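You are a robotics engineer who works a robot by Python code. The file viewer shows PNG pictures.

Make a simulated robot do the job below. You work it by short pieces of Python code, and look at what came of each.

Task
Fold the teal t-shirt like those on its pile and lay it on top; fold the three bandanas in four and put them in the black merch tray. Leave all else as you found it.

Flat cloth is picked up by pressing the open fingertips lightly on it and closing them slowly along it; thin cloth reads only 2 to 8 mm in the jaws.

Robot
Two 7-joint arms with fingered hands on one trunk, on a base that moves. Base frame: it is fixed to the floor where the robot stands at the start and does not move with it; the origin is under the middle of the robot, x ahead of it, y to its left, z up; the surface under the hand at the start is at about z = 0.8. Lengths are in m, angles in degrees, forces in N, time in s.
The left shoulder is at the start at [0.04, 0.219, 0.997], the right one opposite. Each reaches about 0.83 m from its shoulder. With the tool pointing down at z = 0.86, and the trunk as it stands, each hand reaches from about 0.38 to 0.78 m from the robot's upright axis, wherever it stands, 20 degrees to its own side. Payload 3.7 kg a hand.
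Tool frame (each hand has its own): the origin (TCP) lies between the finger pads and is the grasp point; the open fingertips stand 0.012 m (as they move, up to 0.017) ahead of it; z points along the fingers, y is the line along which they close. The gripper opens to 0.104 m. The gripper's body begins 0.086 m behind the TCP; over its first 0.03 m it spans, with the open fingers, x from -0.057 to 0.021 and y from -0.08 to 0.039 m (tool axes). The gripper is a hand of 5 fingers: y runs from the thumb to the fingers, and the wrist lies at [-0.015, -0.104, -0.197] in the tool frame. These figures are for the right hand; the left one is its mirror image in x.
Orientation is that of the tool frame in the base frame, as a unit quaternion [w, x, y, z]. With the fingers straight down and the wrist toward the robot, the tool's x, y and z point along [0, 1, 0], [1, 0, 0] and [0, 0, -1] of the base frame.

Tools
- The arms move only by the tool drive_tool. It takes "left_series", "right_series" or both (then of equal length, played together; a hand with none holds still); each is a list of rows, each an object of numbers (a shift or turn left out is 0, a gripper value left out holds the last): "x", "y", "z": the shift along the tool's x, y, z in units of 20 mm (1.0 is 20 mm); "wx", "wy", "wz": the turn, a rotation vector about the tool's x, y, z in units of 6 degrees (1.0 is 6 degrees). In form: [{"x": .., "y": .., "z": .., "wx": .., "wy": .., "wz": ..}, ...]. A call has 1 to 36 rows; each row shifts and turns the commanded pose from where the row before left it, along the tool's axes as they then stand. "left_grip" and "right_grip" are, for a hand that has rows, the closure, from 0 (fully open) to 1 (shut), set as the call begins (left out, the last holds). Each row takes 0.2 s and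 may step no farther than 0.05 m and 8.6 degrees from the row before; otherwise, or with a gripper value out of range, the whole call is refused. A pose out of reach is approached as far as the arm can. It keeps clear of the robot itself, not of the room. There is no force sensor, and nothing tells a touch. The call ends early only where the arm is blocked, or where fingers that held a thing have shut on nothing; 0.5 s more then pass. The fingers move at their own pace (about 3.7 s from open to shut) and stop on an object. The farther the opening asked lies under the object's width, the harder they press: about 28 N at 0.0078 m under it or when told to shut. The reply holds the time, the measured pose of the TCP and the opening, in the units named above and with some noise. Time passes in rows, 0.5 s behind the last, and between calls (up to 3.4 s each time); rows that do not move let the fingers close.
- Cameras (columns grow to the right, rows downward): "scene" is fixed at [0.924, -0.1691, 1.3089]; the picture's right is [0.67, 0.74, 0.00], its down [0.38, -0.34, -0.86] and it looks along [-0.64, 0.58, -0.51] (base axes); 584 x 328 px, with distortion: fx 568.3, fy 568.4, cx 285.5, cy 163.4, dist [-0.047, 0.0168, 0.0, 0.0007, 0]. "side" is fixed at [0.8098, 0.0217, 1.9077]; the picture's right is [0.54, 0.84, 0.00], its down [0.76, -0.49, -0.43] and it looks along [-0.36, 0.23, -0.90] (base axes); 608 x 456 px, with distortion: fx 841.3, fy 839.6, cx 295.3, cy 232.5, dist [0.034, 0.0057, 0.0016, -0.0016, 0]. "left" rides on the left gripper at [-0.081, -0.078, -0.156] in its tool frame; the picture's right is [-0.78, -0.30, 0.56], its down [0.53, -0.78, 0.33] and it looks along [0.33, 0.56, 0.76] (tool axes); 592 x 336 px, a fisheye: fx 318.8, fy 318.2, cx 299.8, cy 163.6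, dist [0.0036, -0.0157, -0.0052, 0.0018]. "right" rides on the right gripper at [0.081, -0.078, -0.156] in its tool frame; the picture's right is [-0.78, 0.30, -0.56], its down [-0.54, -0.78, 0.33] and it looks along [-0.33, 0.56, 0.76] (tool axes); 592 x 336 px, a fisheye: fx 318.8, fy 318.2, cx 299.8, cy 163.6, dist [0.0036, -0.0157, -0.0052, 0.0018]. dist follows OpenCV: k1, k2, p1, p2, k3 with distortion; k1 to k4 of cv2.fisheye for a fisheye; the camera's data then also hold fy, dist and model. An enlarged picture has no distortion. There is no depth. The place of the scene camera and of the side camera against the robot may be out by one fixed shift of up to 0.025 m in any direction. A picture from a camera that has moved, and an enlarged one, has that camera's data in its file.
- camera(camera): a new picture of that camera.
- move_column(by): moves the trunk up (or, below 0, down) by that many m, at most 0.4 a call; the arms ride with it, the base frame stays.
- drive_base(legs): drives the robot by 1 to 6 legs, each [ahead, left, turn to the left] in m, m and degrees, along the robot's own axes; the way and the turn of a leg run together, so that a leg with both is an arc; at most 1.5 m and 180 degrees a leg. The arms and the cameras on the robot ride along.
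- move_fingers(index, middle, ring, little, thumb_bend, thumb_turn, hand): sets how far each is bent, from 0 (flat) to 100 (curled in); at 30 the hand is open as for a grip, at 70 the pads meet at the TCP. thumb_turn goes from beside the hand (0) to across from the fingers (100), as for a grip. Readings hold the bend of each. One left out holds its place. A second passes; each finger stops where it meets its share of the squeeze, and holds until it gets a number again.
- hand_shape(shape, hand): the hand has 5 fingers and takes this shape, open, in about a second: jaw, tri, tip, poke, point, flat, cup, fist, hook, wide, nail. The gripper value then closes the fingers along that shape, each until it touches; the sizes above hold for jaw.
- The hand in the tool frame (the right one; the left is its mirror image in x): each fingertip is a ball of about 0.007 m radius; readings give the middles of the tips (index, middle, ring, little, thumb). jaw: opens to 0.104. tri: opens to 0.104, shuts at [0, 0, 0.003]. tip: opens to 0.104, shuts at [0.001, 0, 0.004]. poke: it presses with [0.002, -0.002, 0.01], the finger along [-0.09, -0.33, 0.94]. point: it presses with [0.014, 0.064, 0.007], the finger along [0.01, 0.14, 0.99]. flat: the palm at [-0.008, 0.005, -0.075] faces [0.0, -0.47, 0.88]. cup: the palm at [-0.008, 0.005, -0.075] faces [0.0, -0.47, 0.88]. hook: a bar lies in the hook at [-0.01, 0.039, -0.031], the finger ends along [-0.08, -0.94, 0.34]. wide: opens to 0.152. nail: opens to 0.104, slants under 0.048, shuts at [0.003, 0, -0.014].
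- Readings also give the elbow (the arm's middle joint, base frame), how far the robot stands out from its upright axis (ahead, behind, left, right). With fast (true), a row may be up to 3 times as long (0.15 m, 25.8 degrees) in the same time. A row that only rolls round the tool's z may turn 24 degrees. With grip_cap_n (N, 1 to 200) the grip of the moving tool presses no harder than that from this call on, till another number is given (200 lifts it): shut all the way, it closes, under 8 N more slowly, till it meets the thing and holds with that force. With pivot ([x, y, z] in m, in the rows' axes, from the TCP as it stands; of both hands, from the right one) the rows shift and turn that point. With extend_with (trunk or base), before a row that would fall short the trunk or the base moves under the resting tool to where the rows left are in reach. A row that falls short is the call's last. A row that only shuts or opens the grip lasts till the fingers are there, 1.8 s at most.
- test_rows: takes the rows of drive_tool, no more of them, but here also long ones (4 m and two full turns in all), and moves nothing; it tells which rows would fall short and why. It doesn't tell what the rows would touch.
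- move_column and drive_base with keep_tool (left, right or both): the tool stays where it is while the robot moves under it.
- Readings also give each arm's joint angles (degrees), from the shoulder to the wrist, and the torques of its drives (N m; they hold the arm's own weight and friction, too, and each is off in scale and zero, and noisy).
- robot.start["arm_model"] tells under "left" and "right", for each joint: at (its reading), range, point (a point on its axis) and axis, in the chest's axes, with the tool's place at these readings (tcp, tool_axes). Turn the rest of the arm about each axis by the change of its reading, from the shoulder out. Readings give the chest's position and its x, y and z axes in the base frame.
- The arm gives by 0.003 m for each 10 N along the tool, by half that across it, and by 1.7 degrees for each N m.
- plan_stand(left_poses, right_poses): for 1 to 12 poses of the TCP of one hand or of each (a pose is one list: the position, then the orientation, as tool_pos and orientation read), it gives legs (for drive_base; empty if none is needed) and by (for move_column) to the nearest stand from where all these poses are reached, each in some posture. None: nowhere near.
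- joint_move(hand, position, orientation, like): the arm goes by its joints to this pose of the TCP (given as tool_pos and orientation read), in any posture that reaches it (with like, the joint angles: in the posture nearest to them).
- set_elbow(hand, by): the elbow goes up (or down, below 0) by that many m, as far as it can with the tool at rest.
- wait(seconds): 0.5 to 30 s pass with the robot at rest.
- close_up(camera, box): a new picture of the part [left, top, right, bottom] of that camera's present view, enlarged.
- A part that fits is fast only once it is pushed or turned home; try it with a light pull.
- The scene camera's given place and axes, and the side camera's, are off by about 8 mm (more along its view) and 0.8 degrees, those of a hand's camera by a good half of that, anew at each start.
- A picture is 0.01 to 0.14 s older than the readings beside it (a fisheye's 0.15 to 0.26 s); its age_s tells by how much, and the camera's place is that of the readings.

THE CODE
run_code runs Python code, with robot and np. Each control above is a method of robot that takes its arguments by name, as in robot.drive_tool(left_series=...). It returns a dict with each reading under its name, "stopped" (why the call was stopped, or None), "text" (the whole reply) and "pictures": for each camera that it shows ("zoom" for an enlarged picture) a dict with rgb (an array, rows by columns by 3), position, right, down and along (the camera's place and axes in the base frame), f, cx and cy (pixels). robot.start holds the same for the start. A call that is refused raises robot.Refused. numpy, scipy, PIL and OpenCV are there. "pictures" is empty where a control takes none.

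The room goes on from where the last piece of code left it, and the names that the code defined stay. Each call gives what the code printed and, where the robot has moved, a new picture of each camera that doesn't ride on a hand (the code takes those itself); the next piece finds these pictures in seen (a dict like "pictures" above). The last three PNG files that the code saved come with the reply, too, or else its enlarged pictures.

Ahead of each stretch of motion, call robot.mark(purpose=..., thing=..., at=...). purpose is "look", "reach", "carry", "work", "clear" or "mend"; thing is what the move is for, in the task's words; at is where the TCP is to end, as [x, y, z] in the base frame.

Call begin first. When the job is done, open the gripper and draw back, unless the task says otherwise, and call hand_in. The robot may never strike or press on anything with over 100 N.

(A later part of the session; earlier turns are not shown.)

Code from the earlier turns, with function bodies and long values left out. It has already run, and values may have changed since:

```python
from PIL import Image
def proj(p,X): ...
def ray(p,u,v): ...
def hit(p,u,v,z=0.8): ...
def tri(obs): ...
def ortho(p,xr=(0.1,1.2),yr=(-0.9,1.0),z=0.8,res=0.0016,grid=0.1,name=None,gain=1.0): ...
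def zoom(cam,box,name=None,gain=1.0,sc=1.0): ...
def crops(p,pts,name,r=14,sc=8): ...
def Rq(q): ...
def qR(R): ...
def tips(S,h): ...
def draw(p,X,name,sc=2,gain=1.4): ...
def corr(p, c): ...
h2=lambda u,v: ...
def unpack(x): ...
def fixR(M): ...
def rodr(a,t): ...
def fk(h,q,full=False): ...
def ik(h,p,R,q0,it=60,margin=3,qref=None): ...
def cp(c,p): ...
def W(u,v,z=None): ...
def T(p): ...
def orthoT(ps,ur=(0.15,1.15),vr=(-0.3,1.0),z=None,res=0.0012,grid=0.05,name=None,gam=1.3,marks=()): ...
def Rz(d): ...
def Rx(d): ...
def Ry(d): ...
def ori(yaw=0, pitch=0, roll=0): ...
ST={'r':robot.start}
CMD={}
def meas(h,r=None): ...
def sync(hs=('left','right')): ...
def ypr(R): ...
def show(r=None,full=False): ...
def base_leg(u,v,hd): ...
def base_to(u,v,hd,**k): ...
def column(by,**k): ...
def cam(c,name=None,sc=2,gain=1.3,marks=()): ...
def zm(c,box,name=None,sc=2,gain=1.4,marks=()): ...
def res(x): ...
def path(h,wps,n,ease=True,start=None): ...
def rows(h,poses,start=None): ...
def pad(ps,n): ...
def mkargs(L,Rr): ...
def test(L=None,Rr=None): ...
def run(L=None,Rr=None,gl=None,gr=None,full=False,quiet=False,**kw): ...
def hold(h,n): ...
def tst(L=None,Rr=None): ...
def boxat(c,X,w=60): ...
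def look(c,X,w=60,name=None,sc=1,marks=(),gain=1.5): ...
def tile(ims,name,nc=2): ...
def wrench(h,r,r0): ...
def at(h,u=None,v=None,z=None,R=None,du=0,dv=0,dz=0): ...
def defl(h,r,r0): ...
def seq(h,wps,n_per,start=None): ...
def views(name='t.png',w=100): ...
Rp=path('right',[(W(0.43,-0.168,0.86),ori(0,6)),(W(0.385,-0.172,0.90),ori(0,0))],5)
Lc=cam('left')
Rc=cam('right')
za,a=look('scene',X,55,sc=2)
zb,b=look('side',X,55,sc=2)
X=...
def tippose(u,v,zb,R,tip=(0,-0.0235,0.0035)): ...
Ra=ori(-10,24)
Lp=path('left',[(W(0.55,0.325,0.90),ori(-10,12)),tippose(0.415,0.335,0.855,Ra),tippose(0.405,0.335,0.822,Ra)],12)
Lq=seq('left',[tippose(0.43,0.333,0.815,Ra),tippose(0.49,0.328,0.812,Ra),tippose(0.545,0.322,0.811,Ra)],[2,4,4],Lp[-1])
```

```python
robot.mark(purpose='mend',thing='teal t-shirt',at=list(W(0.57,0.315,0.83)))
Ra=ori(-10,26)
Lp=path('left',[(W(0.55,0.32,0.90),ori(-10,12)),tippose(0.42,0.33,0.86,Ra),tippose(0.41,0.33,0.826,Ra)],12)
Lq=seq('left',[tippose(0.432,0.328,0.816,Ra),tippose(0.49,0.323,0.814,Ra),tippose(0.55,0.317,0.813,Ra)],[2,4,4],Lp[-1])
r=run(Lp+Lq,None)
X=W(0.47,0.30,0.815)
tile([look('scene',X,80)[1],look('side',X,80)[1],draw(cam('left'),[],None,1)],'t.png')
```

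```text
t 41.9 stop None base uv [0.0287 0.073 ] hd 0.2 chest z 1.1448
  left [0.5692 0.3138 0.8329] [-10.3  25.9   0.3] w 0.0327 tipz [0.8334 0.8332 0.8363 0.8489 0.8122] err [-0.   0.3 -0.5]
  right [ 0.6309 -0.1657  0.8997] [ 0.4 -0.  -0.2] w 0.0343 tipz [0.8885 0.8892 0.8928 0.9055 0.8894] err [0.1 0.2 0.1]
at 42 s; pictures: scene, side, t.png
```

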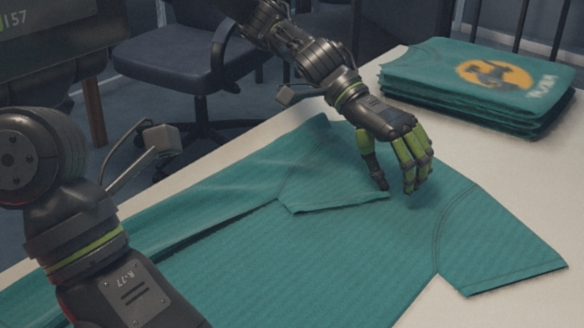

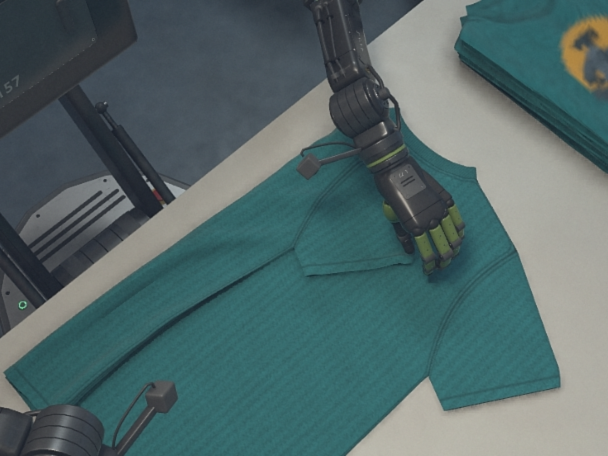

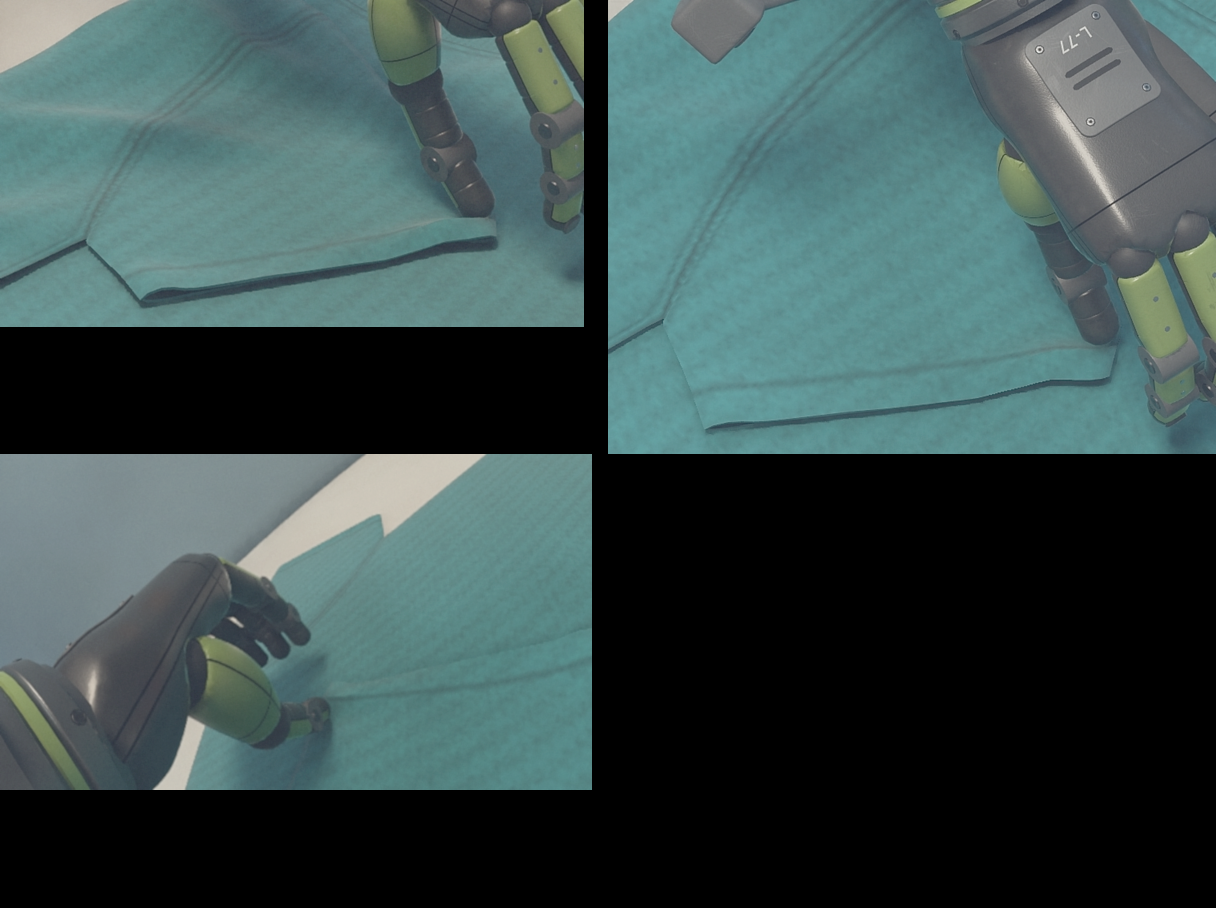

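```python
def top(name='o1.png',ur=(0.2,0.85),vr=(-0.3,0.6),z=0.807,res=0.0008,order=('side','scene'),**k):
    return orthoT([cam(c) for c in order],ur=ur,vr=vr,z=z,res=res,name=name,**k)
top(); top('o2.png',order=('scene',)); show(full=True)
```

```text
t 41.9 stop None base uv [0.0287 0.073 ] hd 0.2 chest z 1.1448
  left [0.5692 0.3138 0.8329] [-10.3  25.9   0.3] w 0.0327 tipz [0.8334 0.8332 0.8363 0.8489 0.8122] err [-0.   0.3 -0.5]
    q [17.4, 47.2, -30.6, 111.2, 14.8, -43.3, 39.2] tau [8.67, 6.21, 5.78, 3.82, -0.69, 0.82, -0.02] bend [57.0, 57.0, 57.0, 57.0, 57.0, 100.0] elb [0.1482 0.5203 0.9381]
  right [ 0.6309 -0.1657  0.8997] [ 0.4 -0.  -0.2] w 0.0343 tipz [0.8885 0.8892 0.8928 0.9055 0.8894] err [0.1 0.2 0.1]
    q [75.2, 46.9, -76.8, 89.9, -126.4, 65.2, -133.2] tau [18.56, 1.9, 5.94, -0.24, -0.43, -0.55, 0.08] bend [57.0, 57.0, 57.0, 57.0, 57.0, 100.0] elb [ 0.2934 -0.3615  1.0911]
at 42 s; pictures: o1.png, o2.png
```

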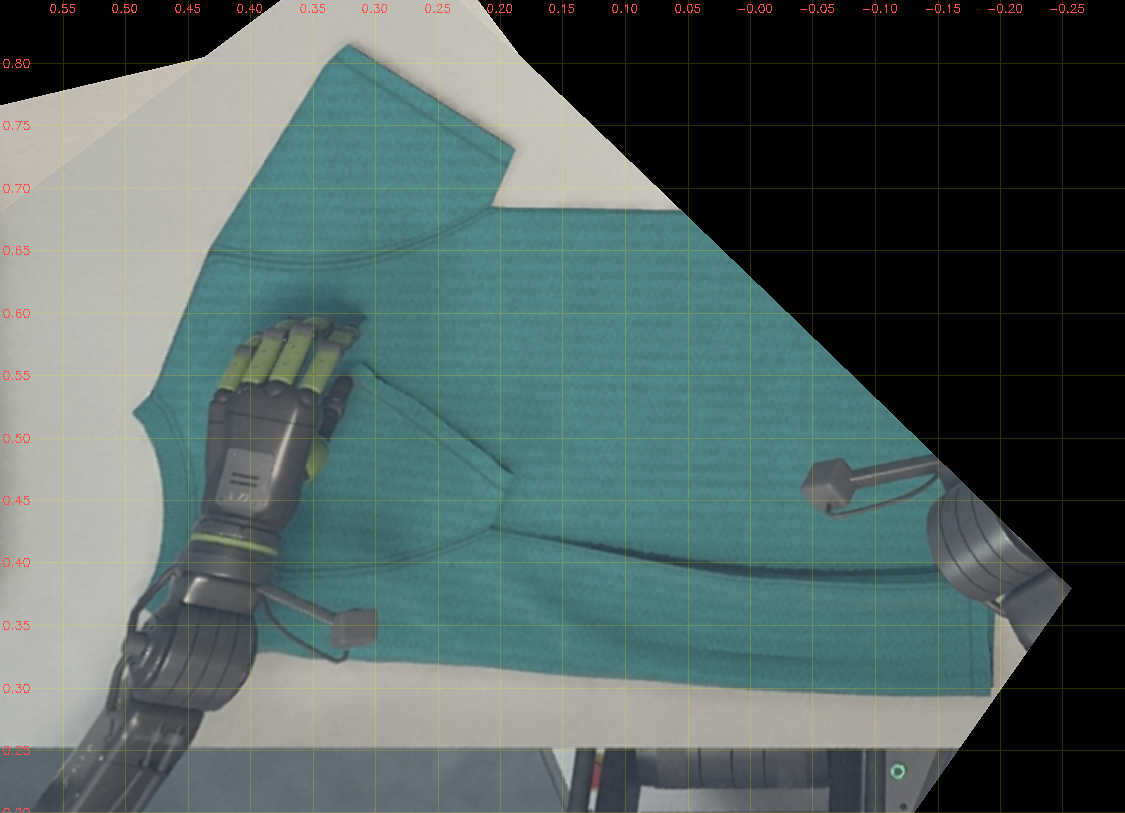

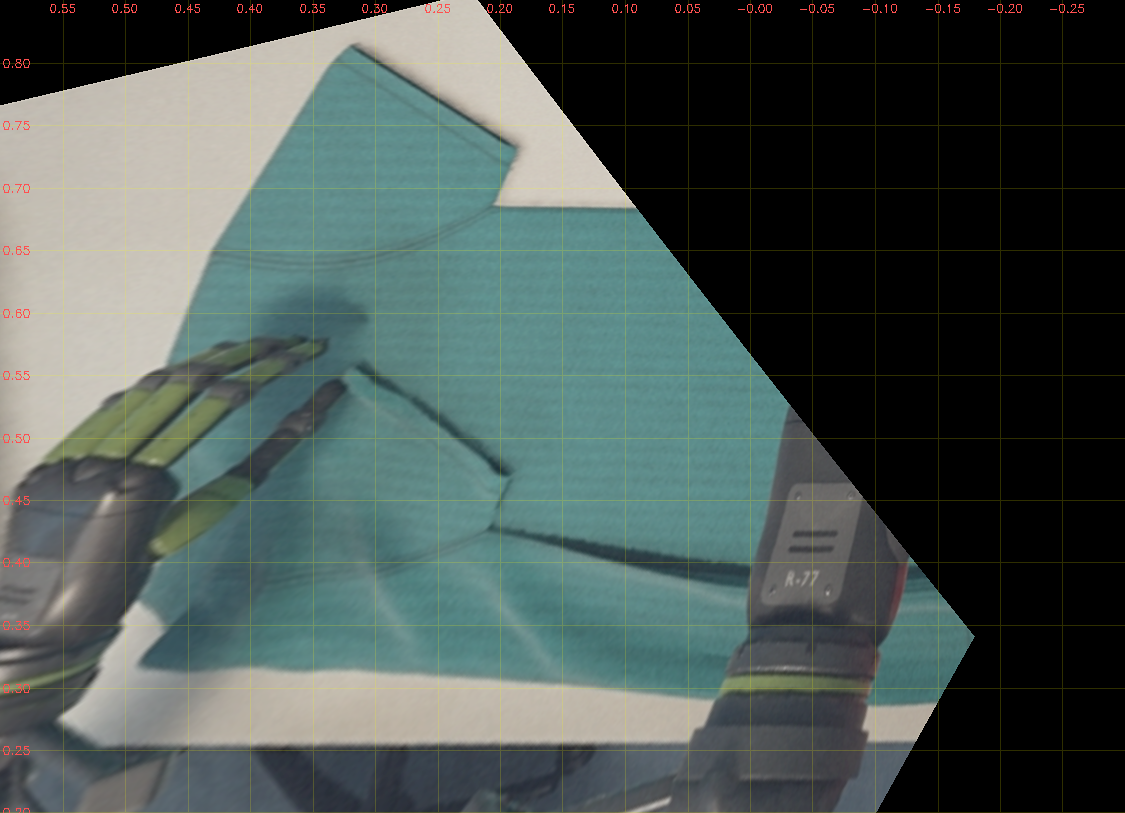

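```python
r=run(seq('left',[at('left',du=-0.032,dv=0.003,dz=-0.001)],[5]),None)
top(); top('o2.png',order=('scene',));
```

```text
t 44.1 stop None base uv [0.0287 0.073 ] hd 0.2 chest z 1.1448
  left [0.5382 0.3168 0.8325] [-10.2  25.9   0.1] w 0.0334 tipz [0.8331 0.8328 0.8358 0.8484 0.8118] err [1.  0.2 0.1]
  right [ 0.6307 -0.1656  0.8999] [ 0.4 -0.  -0.2] w 0.0343 tipz [0.8887 0.8894 0.893  0.9057 0.8896] err [-0.   0.3  0.3]
at 44 s; pictures: scene, side, o1.png, o2.png
```

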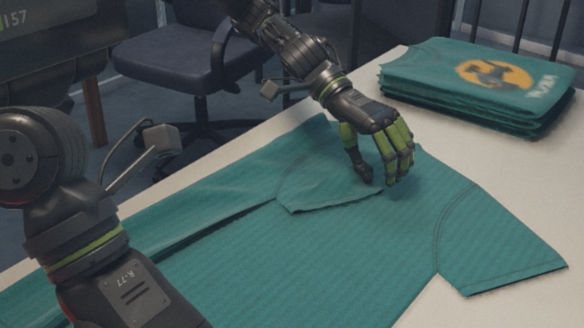

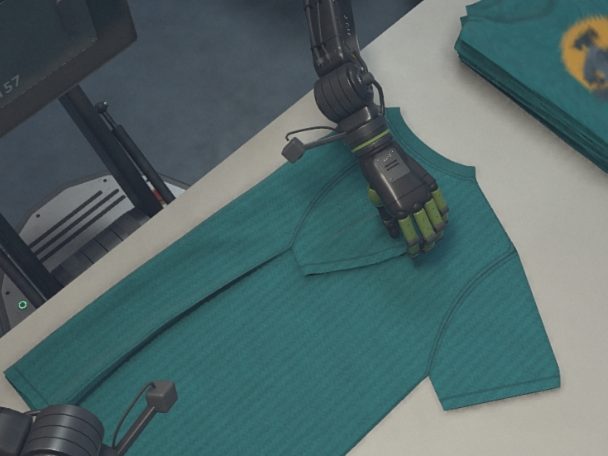

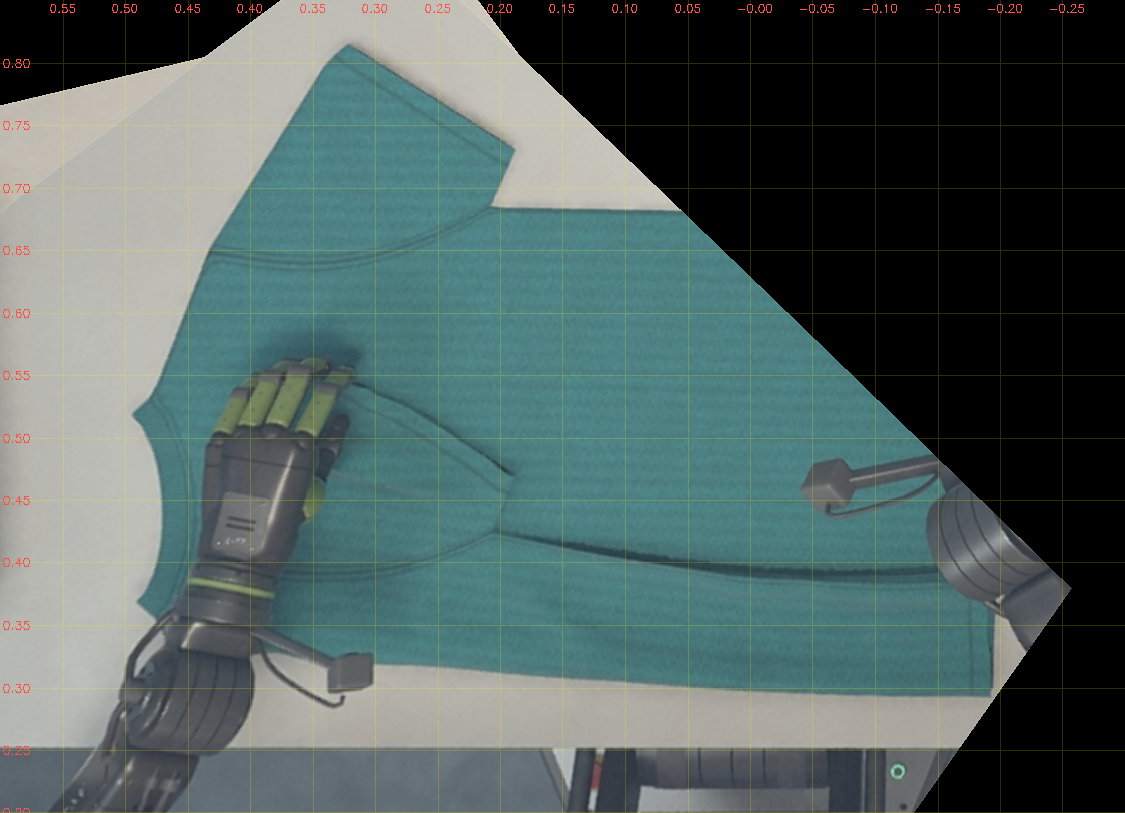

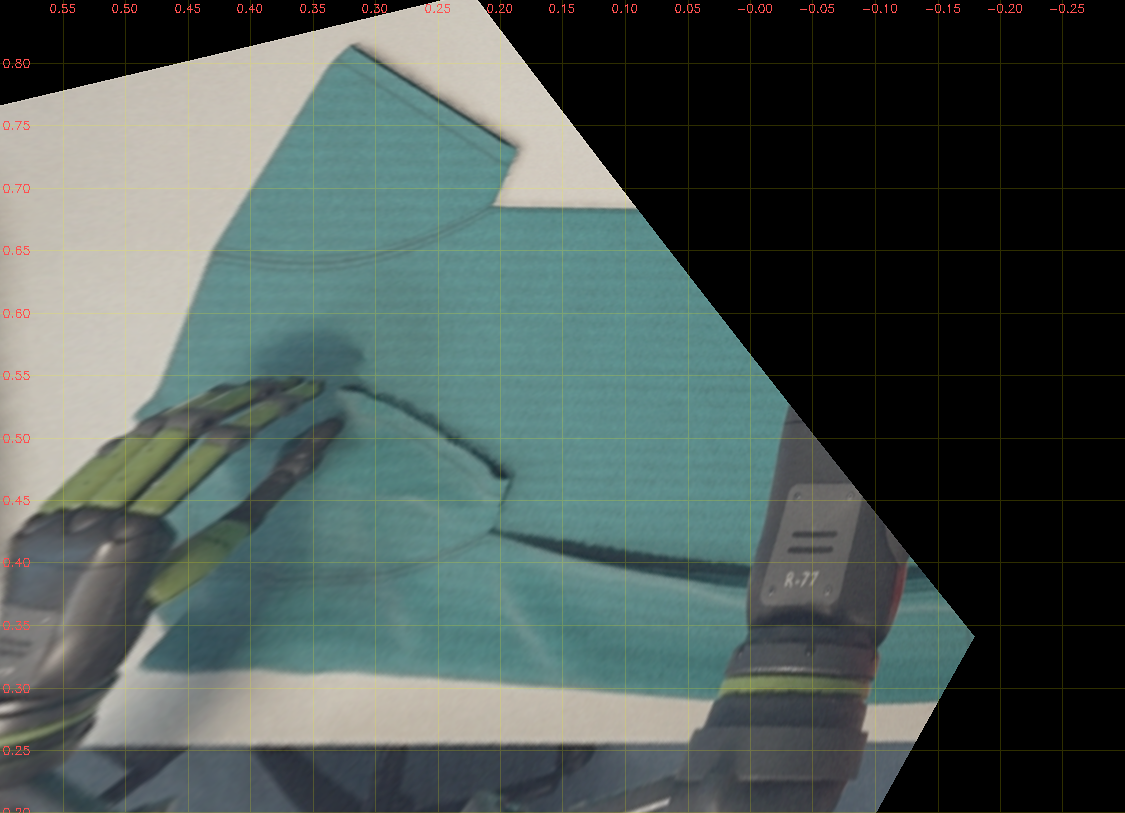

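```python
FT=(0.002,0.0235,0.0035)
for yaw,pit in [(-20,-14),(-35,-14),(-45,-12),(-20,10)]:
    Ra=ori(yaw,pit)
    Lp=path('left',[(W(0.50,0.33,0.86),ori(-15,15)),tippose(0.385,0.36,0.84,Ra,FT),tippose(0.372,0.36,0.813,Ra,FT)],14)
    Lq=seq('left',[tippose(0.325,0.36,0.812,Ra,FT),tippose(0.33,0.36,0.85,Ra,FT)],[5,3],Lp[-1])
    print(yaw,pit); tst(Lp+Lq)
```

```text
-20 -14
['every row is in reach']
-35 -14
['every row is in reach']
-45 -12
['every row is in reach']
-20 10
['left hand would fall short: row 21, 22 (row 21: joint 4 at its end (1 is at the shoulder); short by 0.016 m and 0.0 degrees; the last pose is in reach with the trunk moved by 0.05 m; with extend_with the robot looks for a place from which the rows are in reach)']
at 44 s; pictures: scene, side
```

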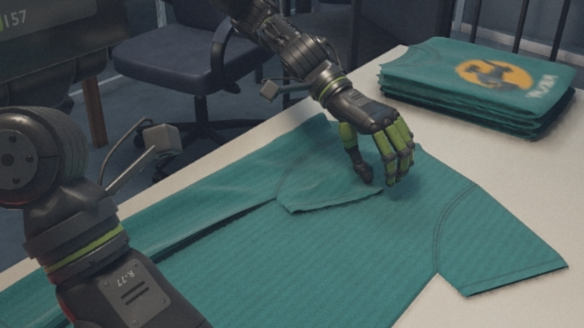

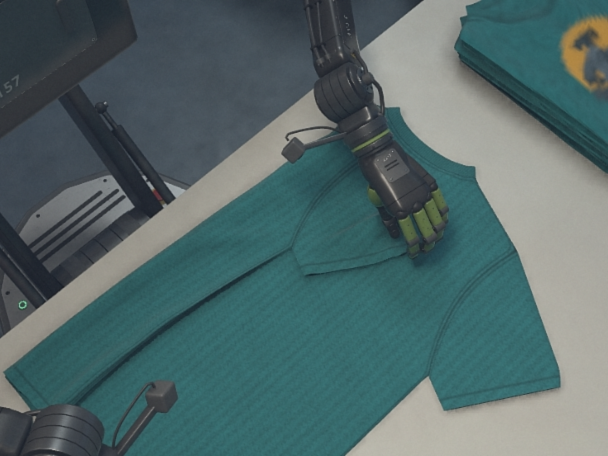

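```python
robot.mark(purpose='mend',thing='teal t-shirt',at=list(W(0.31,0.35,0.83)))
Ra=ori(-20,-22)
Lp=path('left',[(W(0.52,0.325,0.862),ori(-13,18)),tippose(0.395,0.34,0.85,ori(-20,-16),FT),tippose(0.375,0.34,0.814,Ra,FT)],12)
Lq=seq('left',[tippose(0.345,0.34,0.813,Ra,FT)],[4],Lp[-1])
tst(Lp+Lq)
r=run(Lp+Lq,None,full=True)
top(); top('o2.png',order=('scene',));
```

```text
['every row is in reach']
t 47.8 stop None base uv [0.0287 0.073 ] hd 0.2 chest z 1.1448
  left [0.3259 0.3448 0.8313] [-19.9 -21.8  -0.1] w 0.0336 tipz [0.812  0.8123 0.8144 0.8257 0.8305] err [ 0.8 -0.4 -0.7]
    q [20.5, 71.8, -35.6, 135.8, 59.6, -80.0, 34.4] tau [6.37, 7.07, 4.65, 1.38, -0.23, 0.16, -0.08] bend [57.0, 57.0, 57.0, 57.0, 57.0, 100.0] elb [0.1192 0.5921 1.048 ]
  right [ 0.6305 -0.1655  0.9   ] [ 0.4 -0.  -0.2] w 0.0343 tipz [0.8888 0.8895 0.8931 0.9058 0.8897] err [-0.2  0.4  0.4]
    q [75.2, 46.8, -76.8, 89.8, -126.3, 65.1, -133.3] tau [18.06, 1.15, 7.04, -0.79, -0.5, -0.7, -0.03] bend [57.0, 57.0, 57.0, 57.0, 57.0, 100.0] elb [ 0.2934 -0.3615  1.0911]
at 48 s; pictures: scene, side, o1.png, o2.png
```

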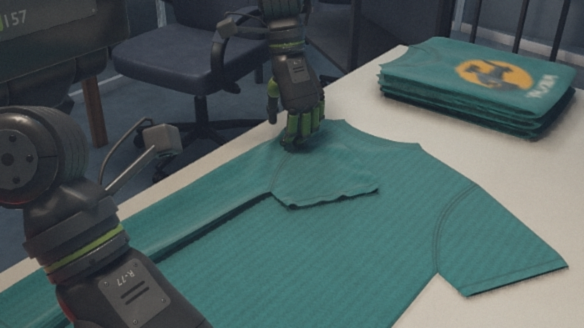

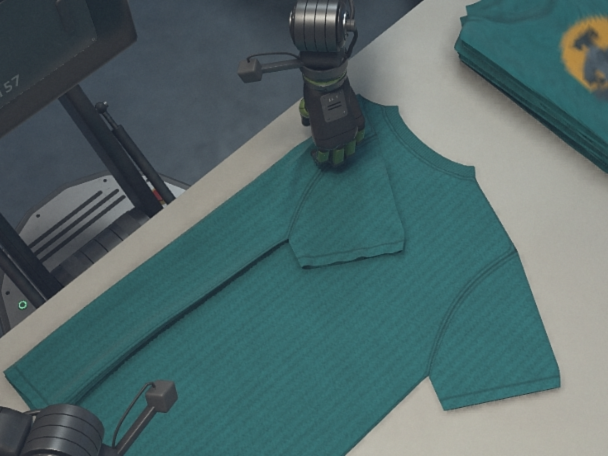

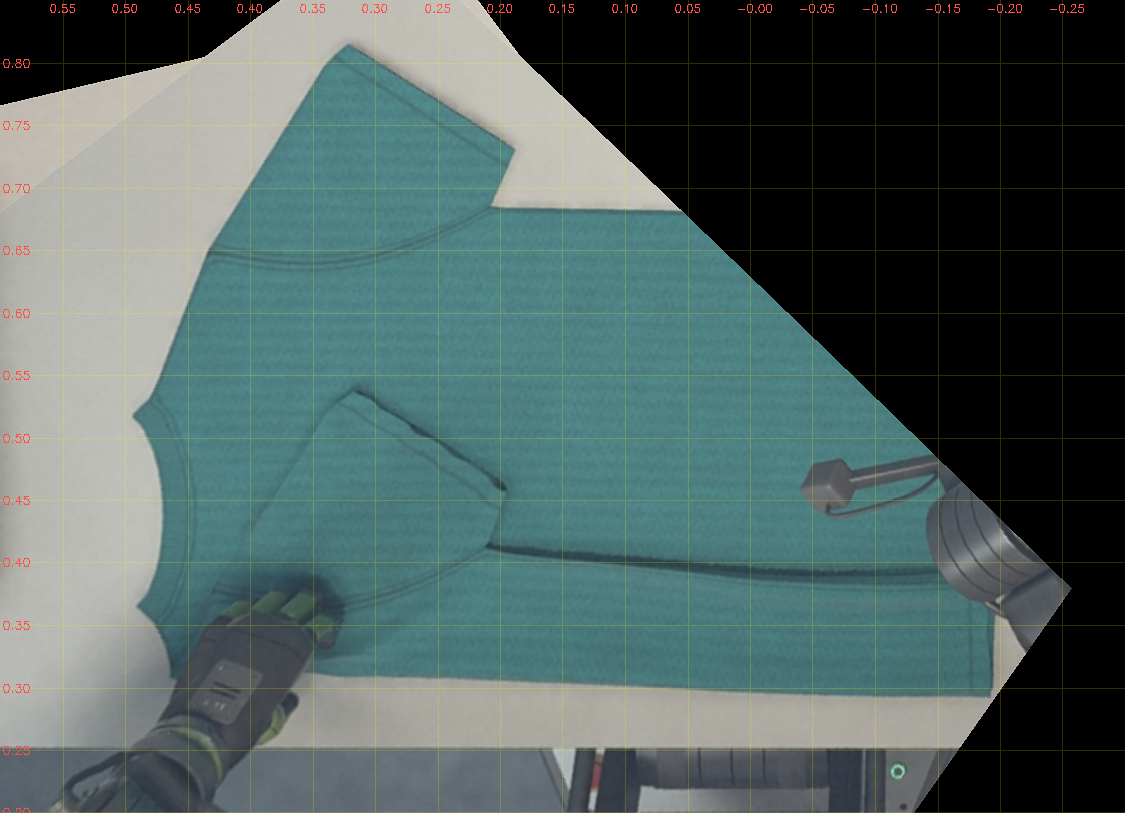

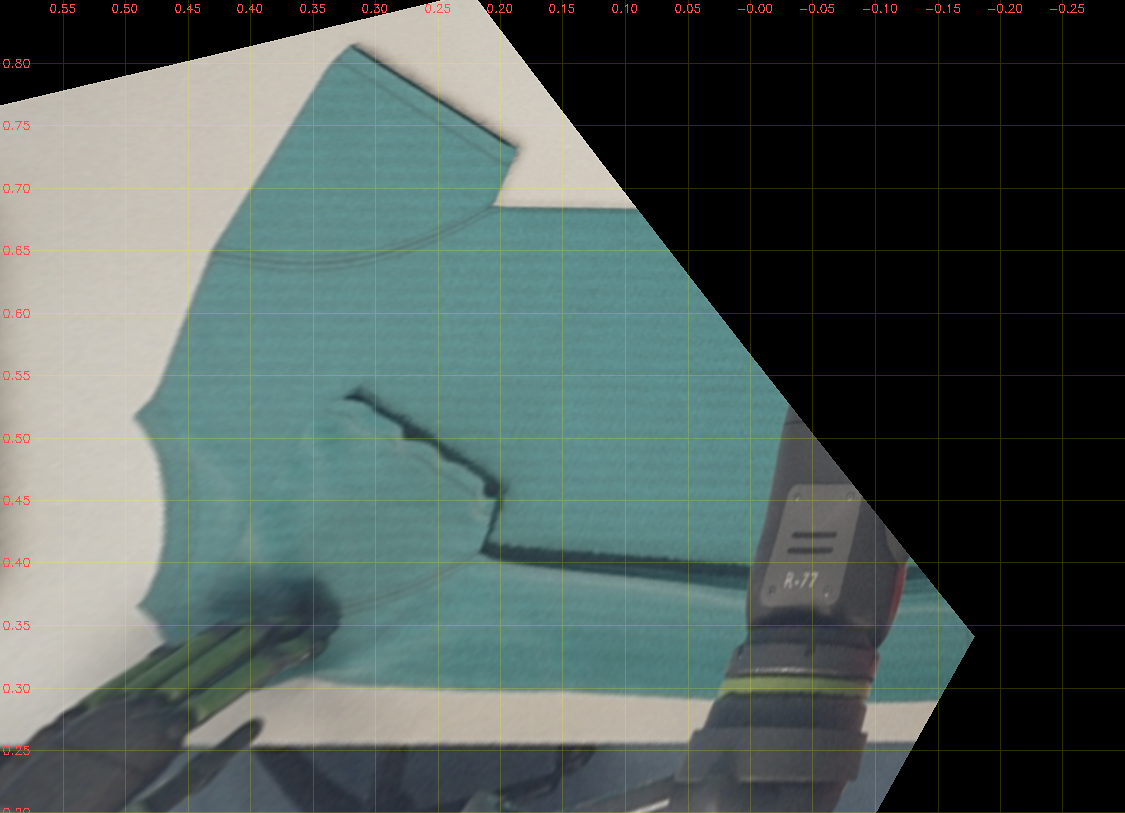

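```python
Lq=seq('left',[tippose(0.333,0.34,0.813,Ra,FT),tippose(0.337,0.34,0.845,Ra,FT)],[2,2])
Lp=path('left',[(W(0.45,0.335,0.885),ori(-16,-10)),(W(0.70,0.318,0.875),ori(-12,0)),(W(0.773,0.311,0.835),ori(-12))],15,start=Lq[-1])
Rp=hold('right',11)+path('right',[(W(0.646,-0.174,0.85),ori()),(W(0.648,-0.175,0.828),ori())],8)
tst(Lq+Lp+[(W(0.773,0.311,0.811),ori(-12))],Rp)
```

```text
['left hand would fall short: row 19, 20 (row 19: the arm is stretched; short by 0.01 m and 0.0 degrees; the last pose is in reach with the trunk moved by -0.1 m; with extend_with the robot looks for a place from which the rows are in reach)']
at 48 s; pictures: scene, side
```

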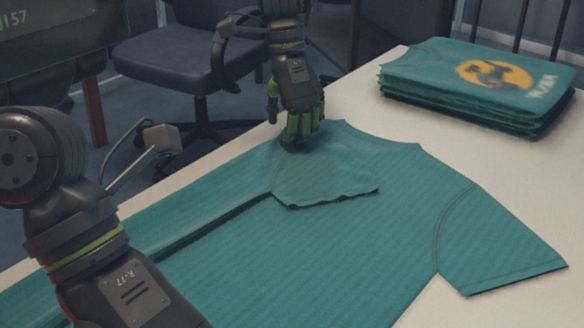

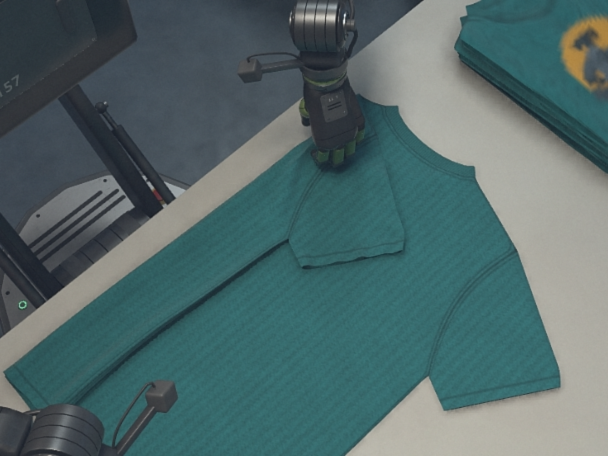

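```python
Lq=seq('left',[tippose(0.333,0.34,0.813,Ra,FT),tippose(0.337,0.34,0.845,Ra,FT)],[2,2])
r=run(Lq,None,quiet=True)
robot.mark(purpose='reach',thing='teal t-shirt',at=list(W(0.773,0.311,0.82)))
Lp=path('left',[(W(0.45,0.335,0.885),ori(-16,-10)),(W(0.69,0.318,0.875),ori(-12,0))],11)
r=run(Lp,None,quiet=True)
r=robot.drive_base(legs=[[0.04,0,0]]); ST['r']=r; sync(); show()
Lp=path('left',[(W(0.765,0.312,0.85),ori(-12)),(W(0.773,0.311,0.828),ori(-12))],5)
Rp=path('right',[(W(0.652,-0.173,0.85),ori()),(W(0.648,-0.175,0.823),ori())],5)
tst(Lp+[(W(0.773,0.311,0.809),ori(-12))],Rp)
r=run(Lp,Rp,full=True); rfree=r
def hands(name='t.png',w=90):
    tile([look('left',CMD['left'][0],w)[1],look('right',CMD['right'][0],w)[1]],name)
hands(); top();
```

```text
t 53.4 stop None base uv [0.0681 0.0745] hd 0.2 chest z 1.1446
  left [0.7316 0.3177 0.8741] [-12.   -0.2   0.1] w 0.0334 tipz [0.8635 0.8636 0.8663 0.8793 0.864 ] err [0. 0. 0.]
  right [ 0.6722 -0.1656  0.8988] [ 0.4 -0.1 -0.2] w 0.0343 tipz [0.8875 0.8883 0.8919 0.9046 0.8885] err [0. 0. 0.]
['every row is in reach']
t 55.3 stop None base uv [0.068  0.0745] hd 0.2 chest z 1.1445
  left [0.7728 0.3109 0.828 ] [-12.   -0.1   0.1] w 0.0334 tipz [0.8175 0.8176 0.8203 0.8333 0.8178] err [-0.2 -0.1 -0. ]
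    q [62.3, 20.3, -42.3, 45.3, 46.0, -57.6, -0.4] tau [17.78, 1.25, 3.28, 3.97, -0.11, 0.67, -0.05] bend [57.0, 57.0, 57.0, 57.0, 57.0, 100.0] elb [0.3808 0.3925 1.018 ]
  right [ 0.6476 -0.1748  0.8236] [-0.1 -0.  -0.2] w 0.0343 tipz [0.8124 0.8131 0.8167 0.8294 0.8133] err [-0.4  0.2  0.6]
    q [66.8, 49.4, -79.4, 92.5, -134.3, 58.1, -127.2] tau [17.64, 1.79, 6.45, 0.22, -0.52, -0.61, 0.02] bend [57.0, 57.0, 57.0, 57.0, 57.0, 100.0] elb [ 0.3138 -0.3717  1.062 ]
at 55 s; pictures: scene, side, t.png, o1.png
```

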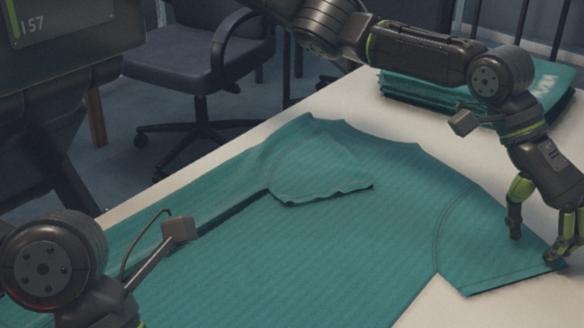

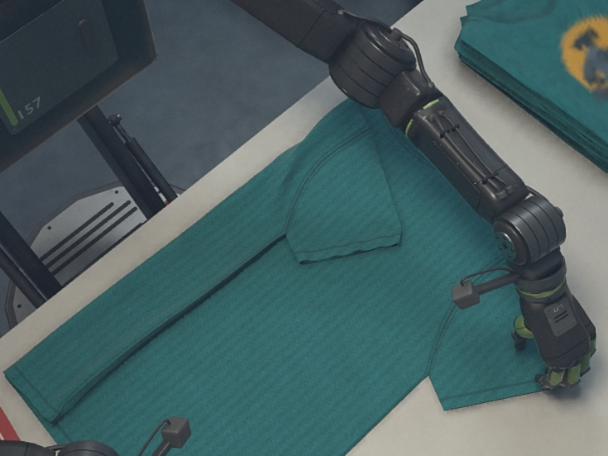

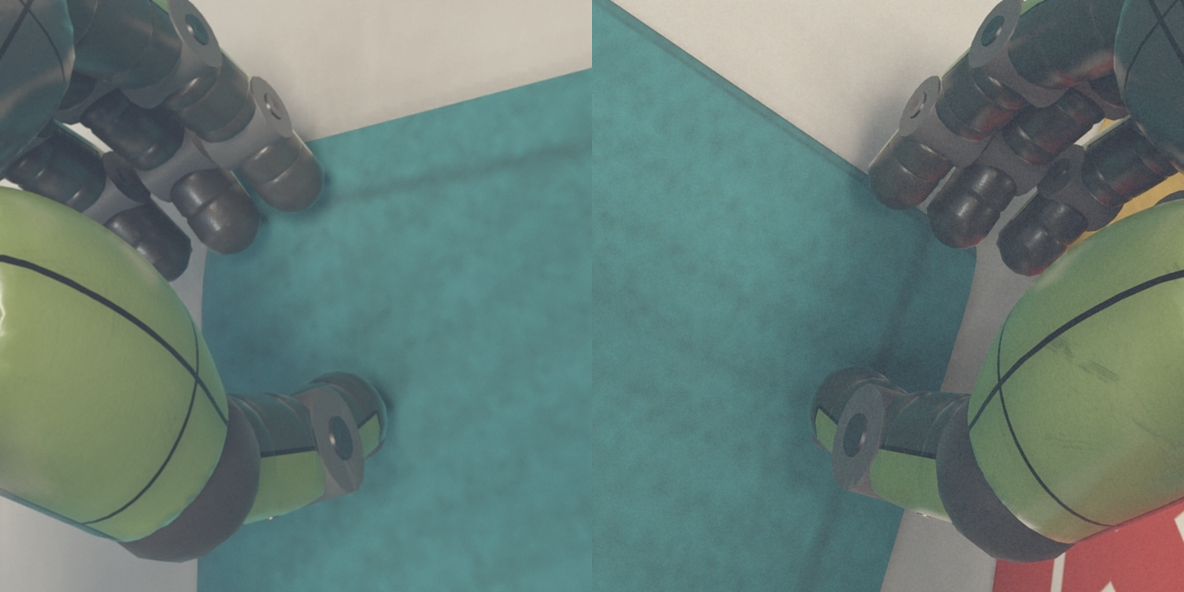

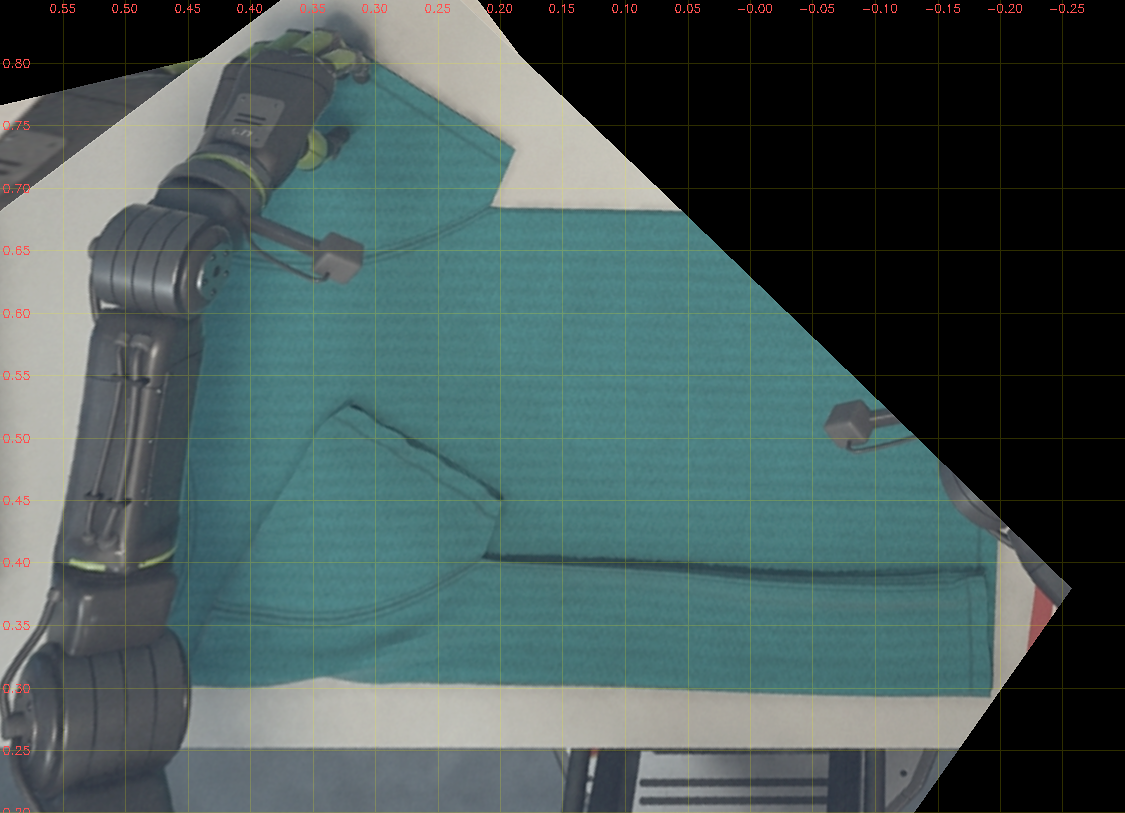

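```python
def errz(h,r=None): return (meas(h,r)[0]-CMD[h][0])[2]
def settle(hs,target=0.004,zmin=0.795,step=0.004,maxit=4):
    """lower until the arm gives by about target"""
    for i in range(maxit):
        mv={}
        for h in hs:
            e=errz(h)
            if e<target-0.0015:
                d=step if e<0.0013 else target-e
                mv[h]=[at(h,z=max(zmin,CMD[h][0][2]-d))]
        if not mv: break
        run(mv.get('left'),mv.get('right'),quiet=True)
    show()
r=run(path('left',[at('left',z=0.814)],3),path('right',[at('right',z=0.808)],3))
print(wrench('left',r,rfree),wrench('right',r,rfree))
settle(['left','right']); r=ST['r']; print(wrench('left',r,rfree),wrench('right',r,rfree),CMD['left'][0][2],CMD['right'][0][2]); hands()
```

```text
t 56.4 stop None base uv [0.0679 0.0744] hd 0.2 chest z 1.1448
  left [0.7735 0.3106 0.8198] [-12.    0.6   0. ] w 0.0338 tipz [0.8096 0.8097 0.8124 0.8254 0.8093] err [ 0.5 -0.4  5.8]
  right [ 0.6477 -0.1746  0.8117] [-0.1 -0.  -0.2] w 0.0345 tipz [0.8005 0.8012 0.8048 0.8175 0.8026] err [-0.3  0.4  3.7]
[-0.7 -0.1  6.7] [0.4 0.6 4.6]
t 56.4 stop None base uv [0.0679 0.0744] hd 0.2 chest z 1.1448
  left [0.7735 0.3106 0.8198] [-12.    0.6   0. ] w 0.0338 tipz [0.8096 0.8097 0.8124 0.8254 0.8093] err [ 0.5 -0.4  5.8]
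  right [ 0.6477 -0.1746  0.8117] [-0.1 -0.  -0.2] w 0.0345 tipz [0.8005 0.8012 0.8048 0.8175 0.8026] err [-0.3  0.4  3.7]
[-0.7 -0.1  6.7] [0.4 0.6 4.6] 0.8140000000000002 0.8080000000000003
at 56 s; pictures: scene, side, t.png
```

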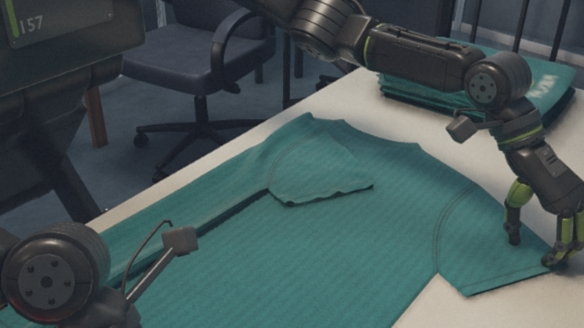

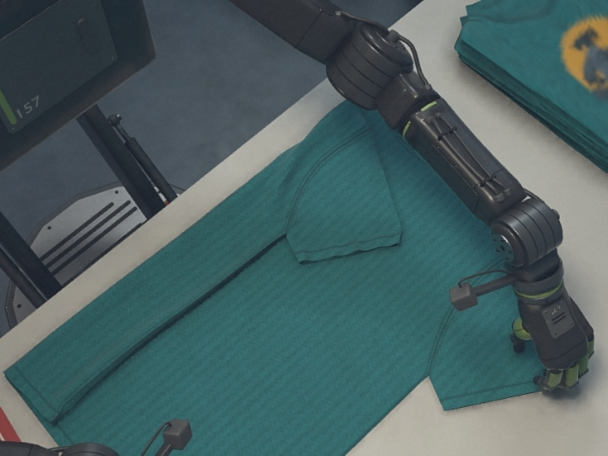

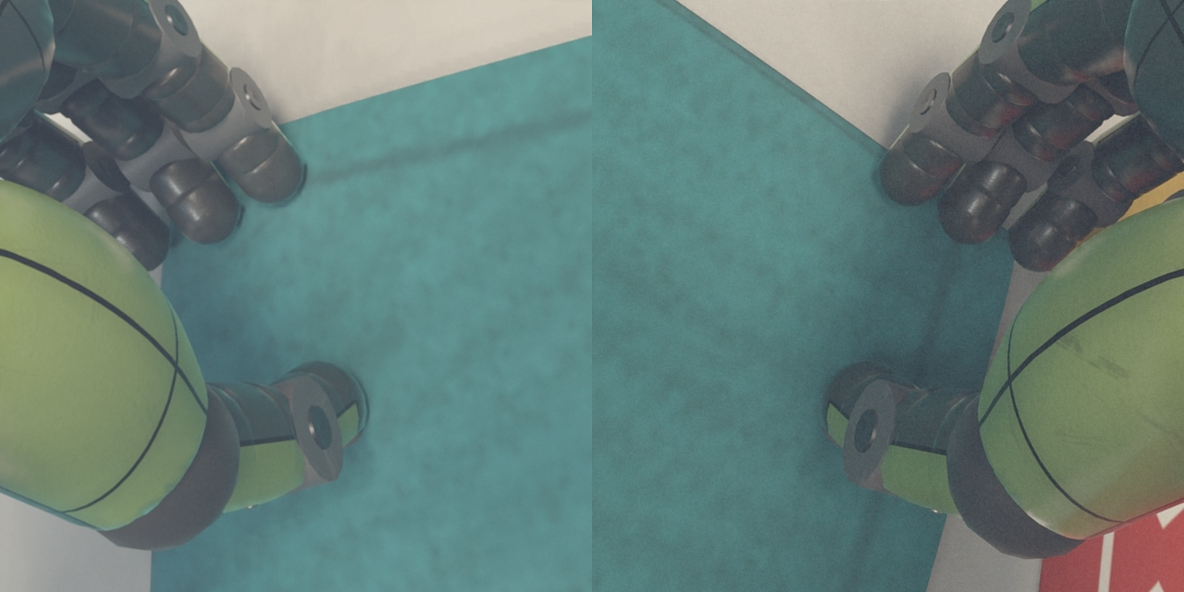

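```python
def tool(h,dx=0,dy=0,dz=0,up=0):
    p,R=CMD[h]; return (p+R@np.array([dx,dy,dz])+[0,0,up],R)
robot.mark(purpose='work',thing='teal t-shirt',at=list(W(0.42,0.31,0.84)))
r=run(pad(seq('left',[tool('left',dy=-0.015,up=0.001)],5),8),pad(seq('right',[tool('right',dy=-0.015)],5),8),gl=1,gr=1)
r=run(seq('left',[at('left',du=-0.012,z=0.842)],3),seq('right',[at('right',du=-0.008,z=0.832)],3))
print(r['left_fingertips'],r['right_fingertips'])
hands(); top();
```

```text
t 58.5 stop None base uv [0.0679 0.0744] hd 0.2 chest z 1.1447
  left [0.7587 0.3138 0.8204] [-12.    0.4   0.1] w 0.0 tipz [0.8089 0.8089 0.8131 0.8259 0.8093] err [ 0.4 -0.3  5.4]
  right [ 0.634  -0.1739  0.8123] [ 0.   0.3 -0. ] w 0.0 tipz [0.8006 0.8015 0.8049 0.8175 0.8025] err [1.  1.1 4.3]
t 59.7 stop None base uv [0.068  0.0745] hd 0.2 chest z 1.1446
  left [0.7461 0.3141 0.8426] [-12.    0.1   0.1] w 0.0 tipz [0.8311 0.8316 0.8353 0.8481 0.8321] err [-0.2 -0.   0.6]
  right [ 0.6251 -0.1742  0.8323] [-0.1 -0.  -0.2] w 0.0 tipz [0.8206 0.8215 0.825  0.8376 0.8226] err [0.1 0.8 0.3]
[[-0.0061, 0.0036, 0.0045], [0.0119, 0.0004, 0.004], [0.0287, 0.0, 0.0003], [0.0423, 0.001, -0.0124], [-0.0006, -0.0083, 0.0035]] [[0.0074, 0.0032, 0.0047], [-0.0134, 0.001, 0.0038], [-0.0276, 0.0006, 0.0004], [-0.0424, 0.0011, -0.0122], [-0.0016, -0.0075, 0.0027]]
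at 60 s; pictures: scene, side, t.png, o1.png
```

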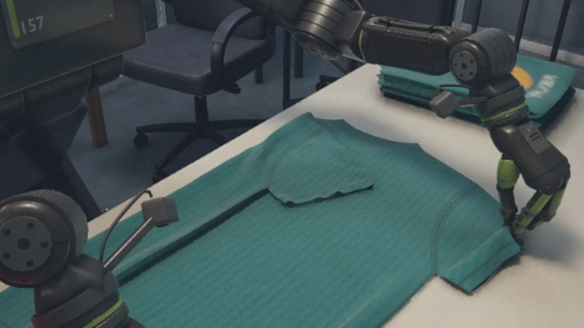

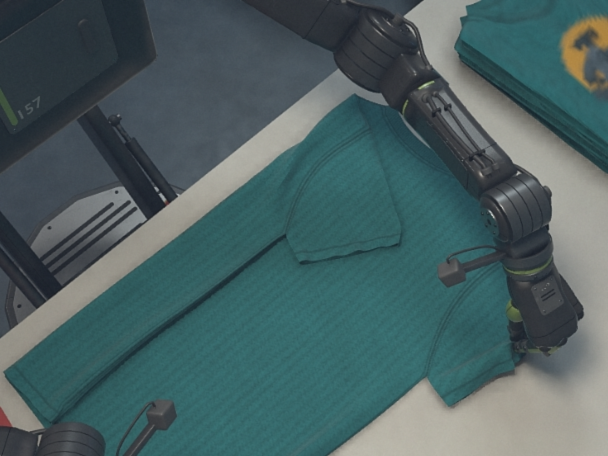

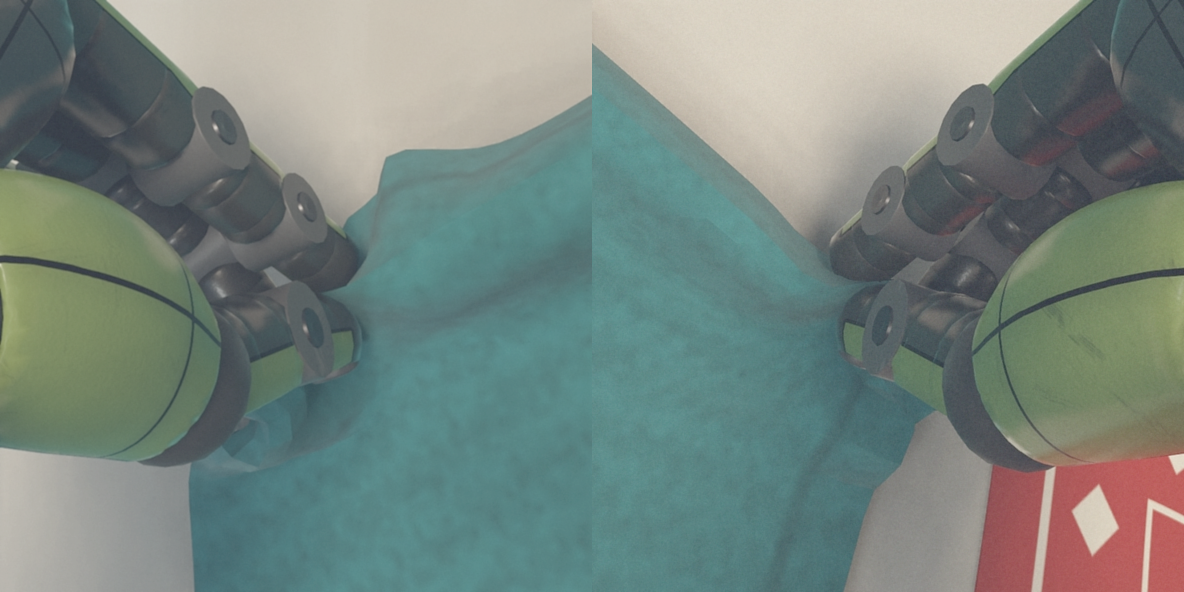

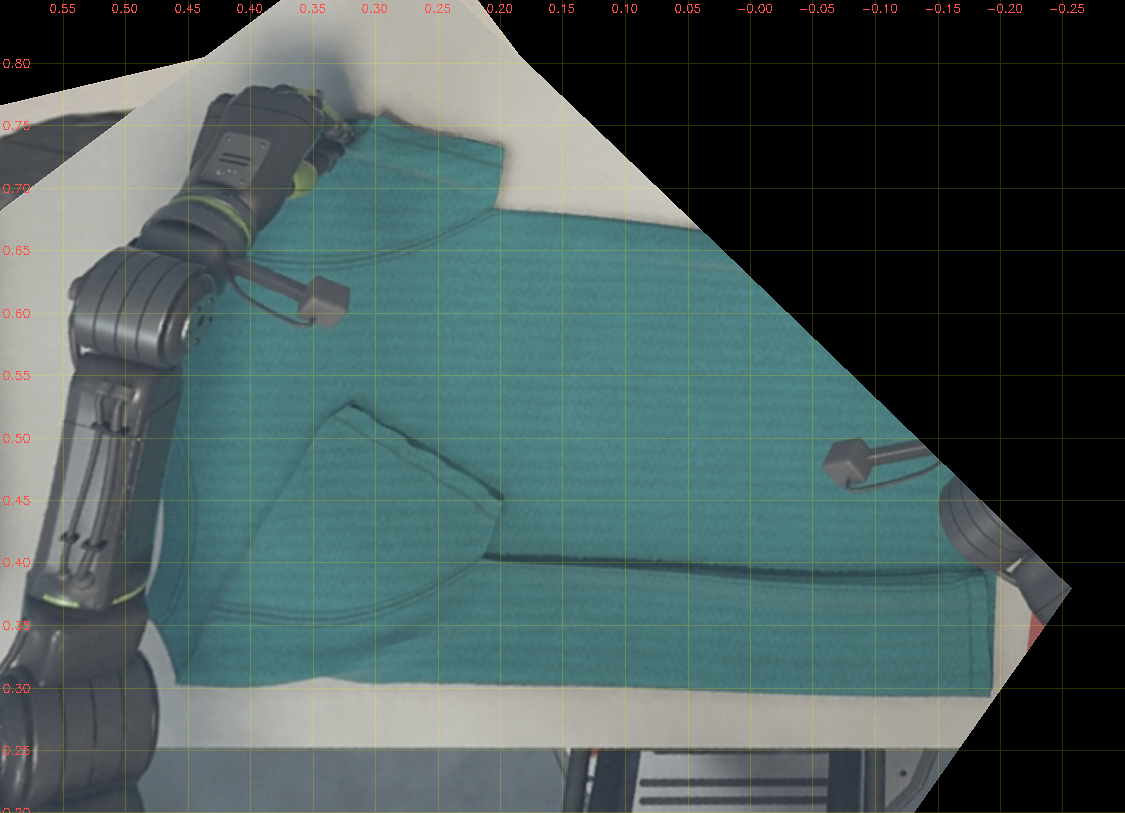

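```python
LW=[(W(0.70,0.315,0.888),ori(-9,4)),(W(0.655,0.315,0.93),ori(-5,8)),(W(0.62,0.315,0.955),ori(-2,10))]
RW=[(W(0.60,-0.175,0.855),ori(0,5)),(W(0.578,-0.175,0.875),ori(0,10)),(W(0.56,-0.175,0.888),ori(0,14))]
r=run(seq('left',LW,[3,2,3]),seq('right',RW,[3,2,3]),quiet=True)
r=robot.drive_base(legs=[[-0.10,0,0]],keep_tool='right'); ST['r']=r; sync(); show()
LW=[(W(0.47,0.315,0.915),ori(4,18)),(W(0.43,0.315,0.87),ori(8,23)),(W(0.412,0.315,0.842),ori(10,26))]
RW=[(W(0.53,-0.175,0.878),ori(0,22)),(W(0.518,-0.175,0.852),ori(0,28)),(W(0.522,-0.175,0.828),ori(0,32))]
Lp=seq('left',LW,[3,3,3]);Rp=seq('right',RW,[3,3,3]); tst(Lp,Rp)
views(); top();
```

```text
t 65.3 stop None base uv [-0.0331  0.0746] hd 0.2 chest z 1.1453
  left [0.5179 0.3149 0.9546] [-2.3 10.  -0. ] w 0.0 tipz [0.9427 0.9441 0.9473 0.96   0.9426] err [0. 0. 0.]
  right [ 0.559  -0.1744  0.8885] [ 0.2 13.9 -0.1] w 0.0 tipz [0.8777 0.8781 0.8813 0.8936 0.8771] err [0. 0. 0.]
['right hand would fall short: row 4, 5, 6, 7, 8, 9 (row 4: joint 5 at its end (1 is at the shoulder); short by 0.009 m and 2.0 degrees; another posture of the arm reaches the last pose; with extend_with the robot looks for a place from which the rows are in reach)']
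at 67 s; pictures: scene, side, t.png, o1.png
```

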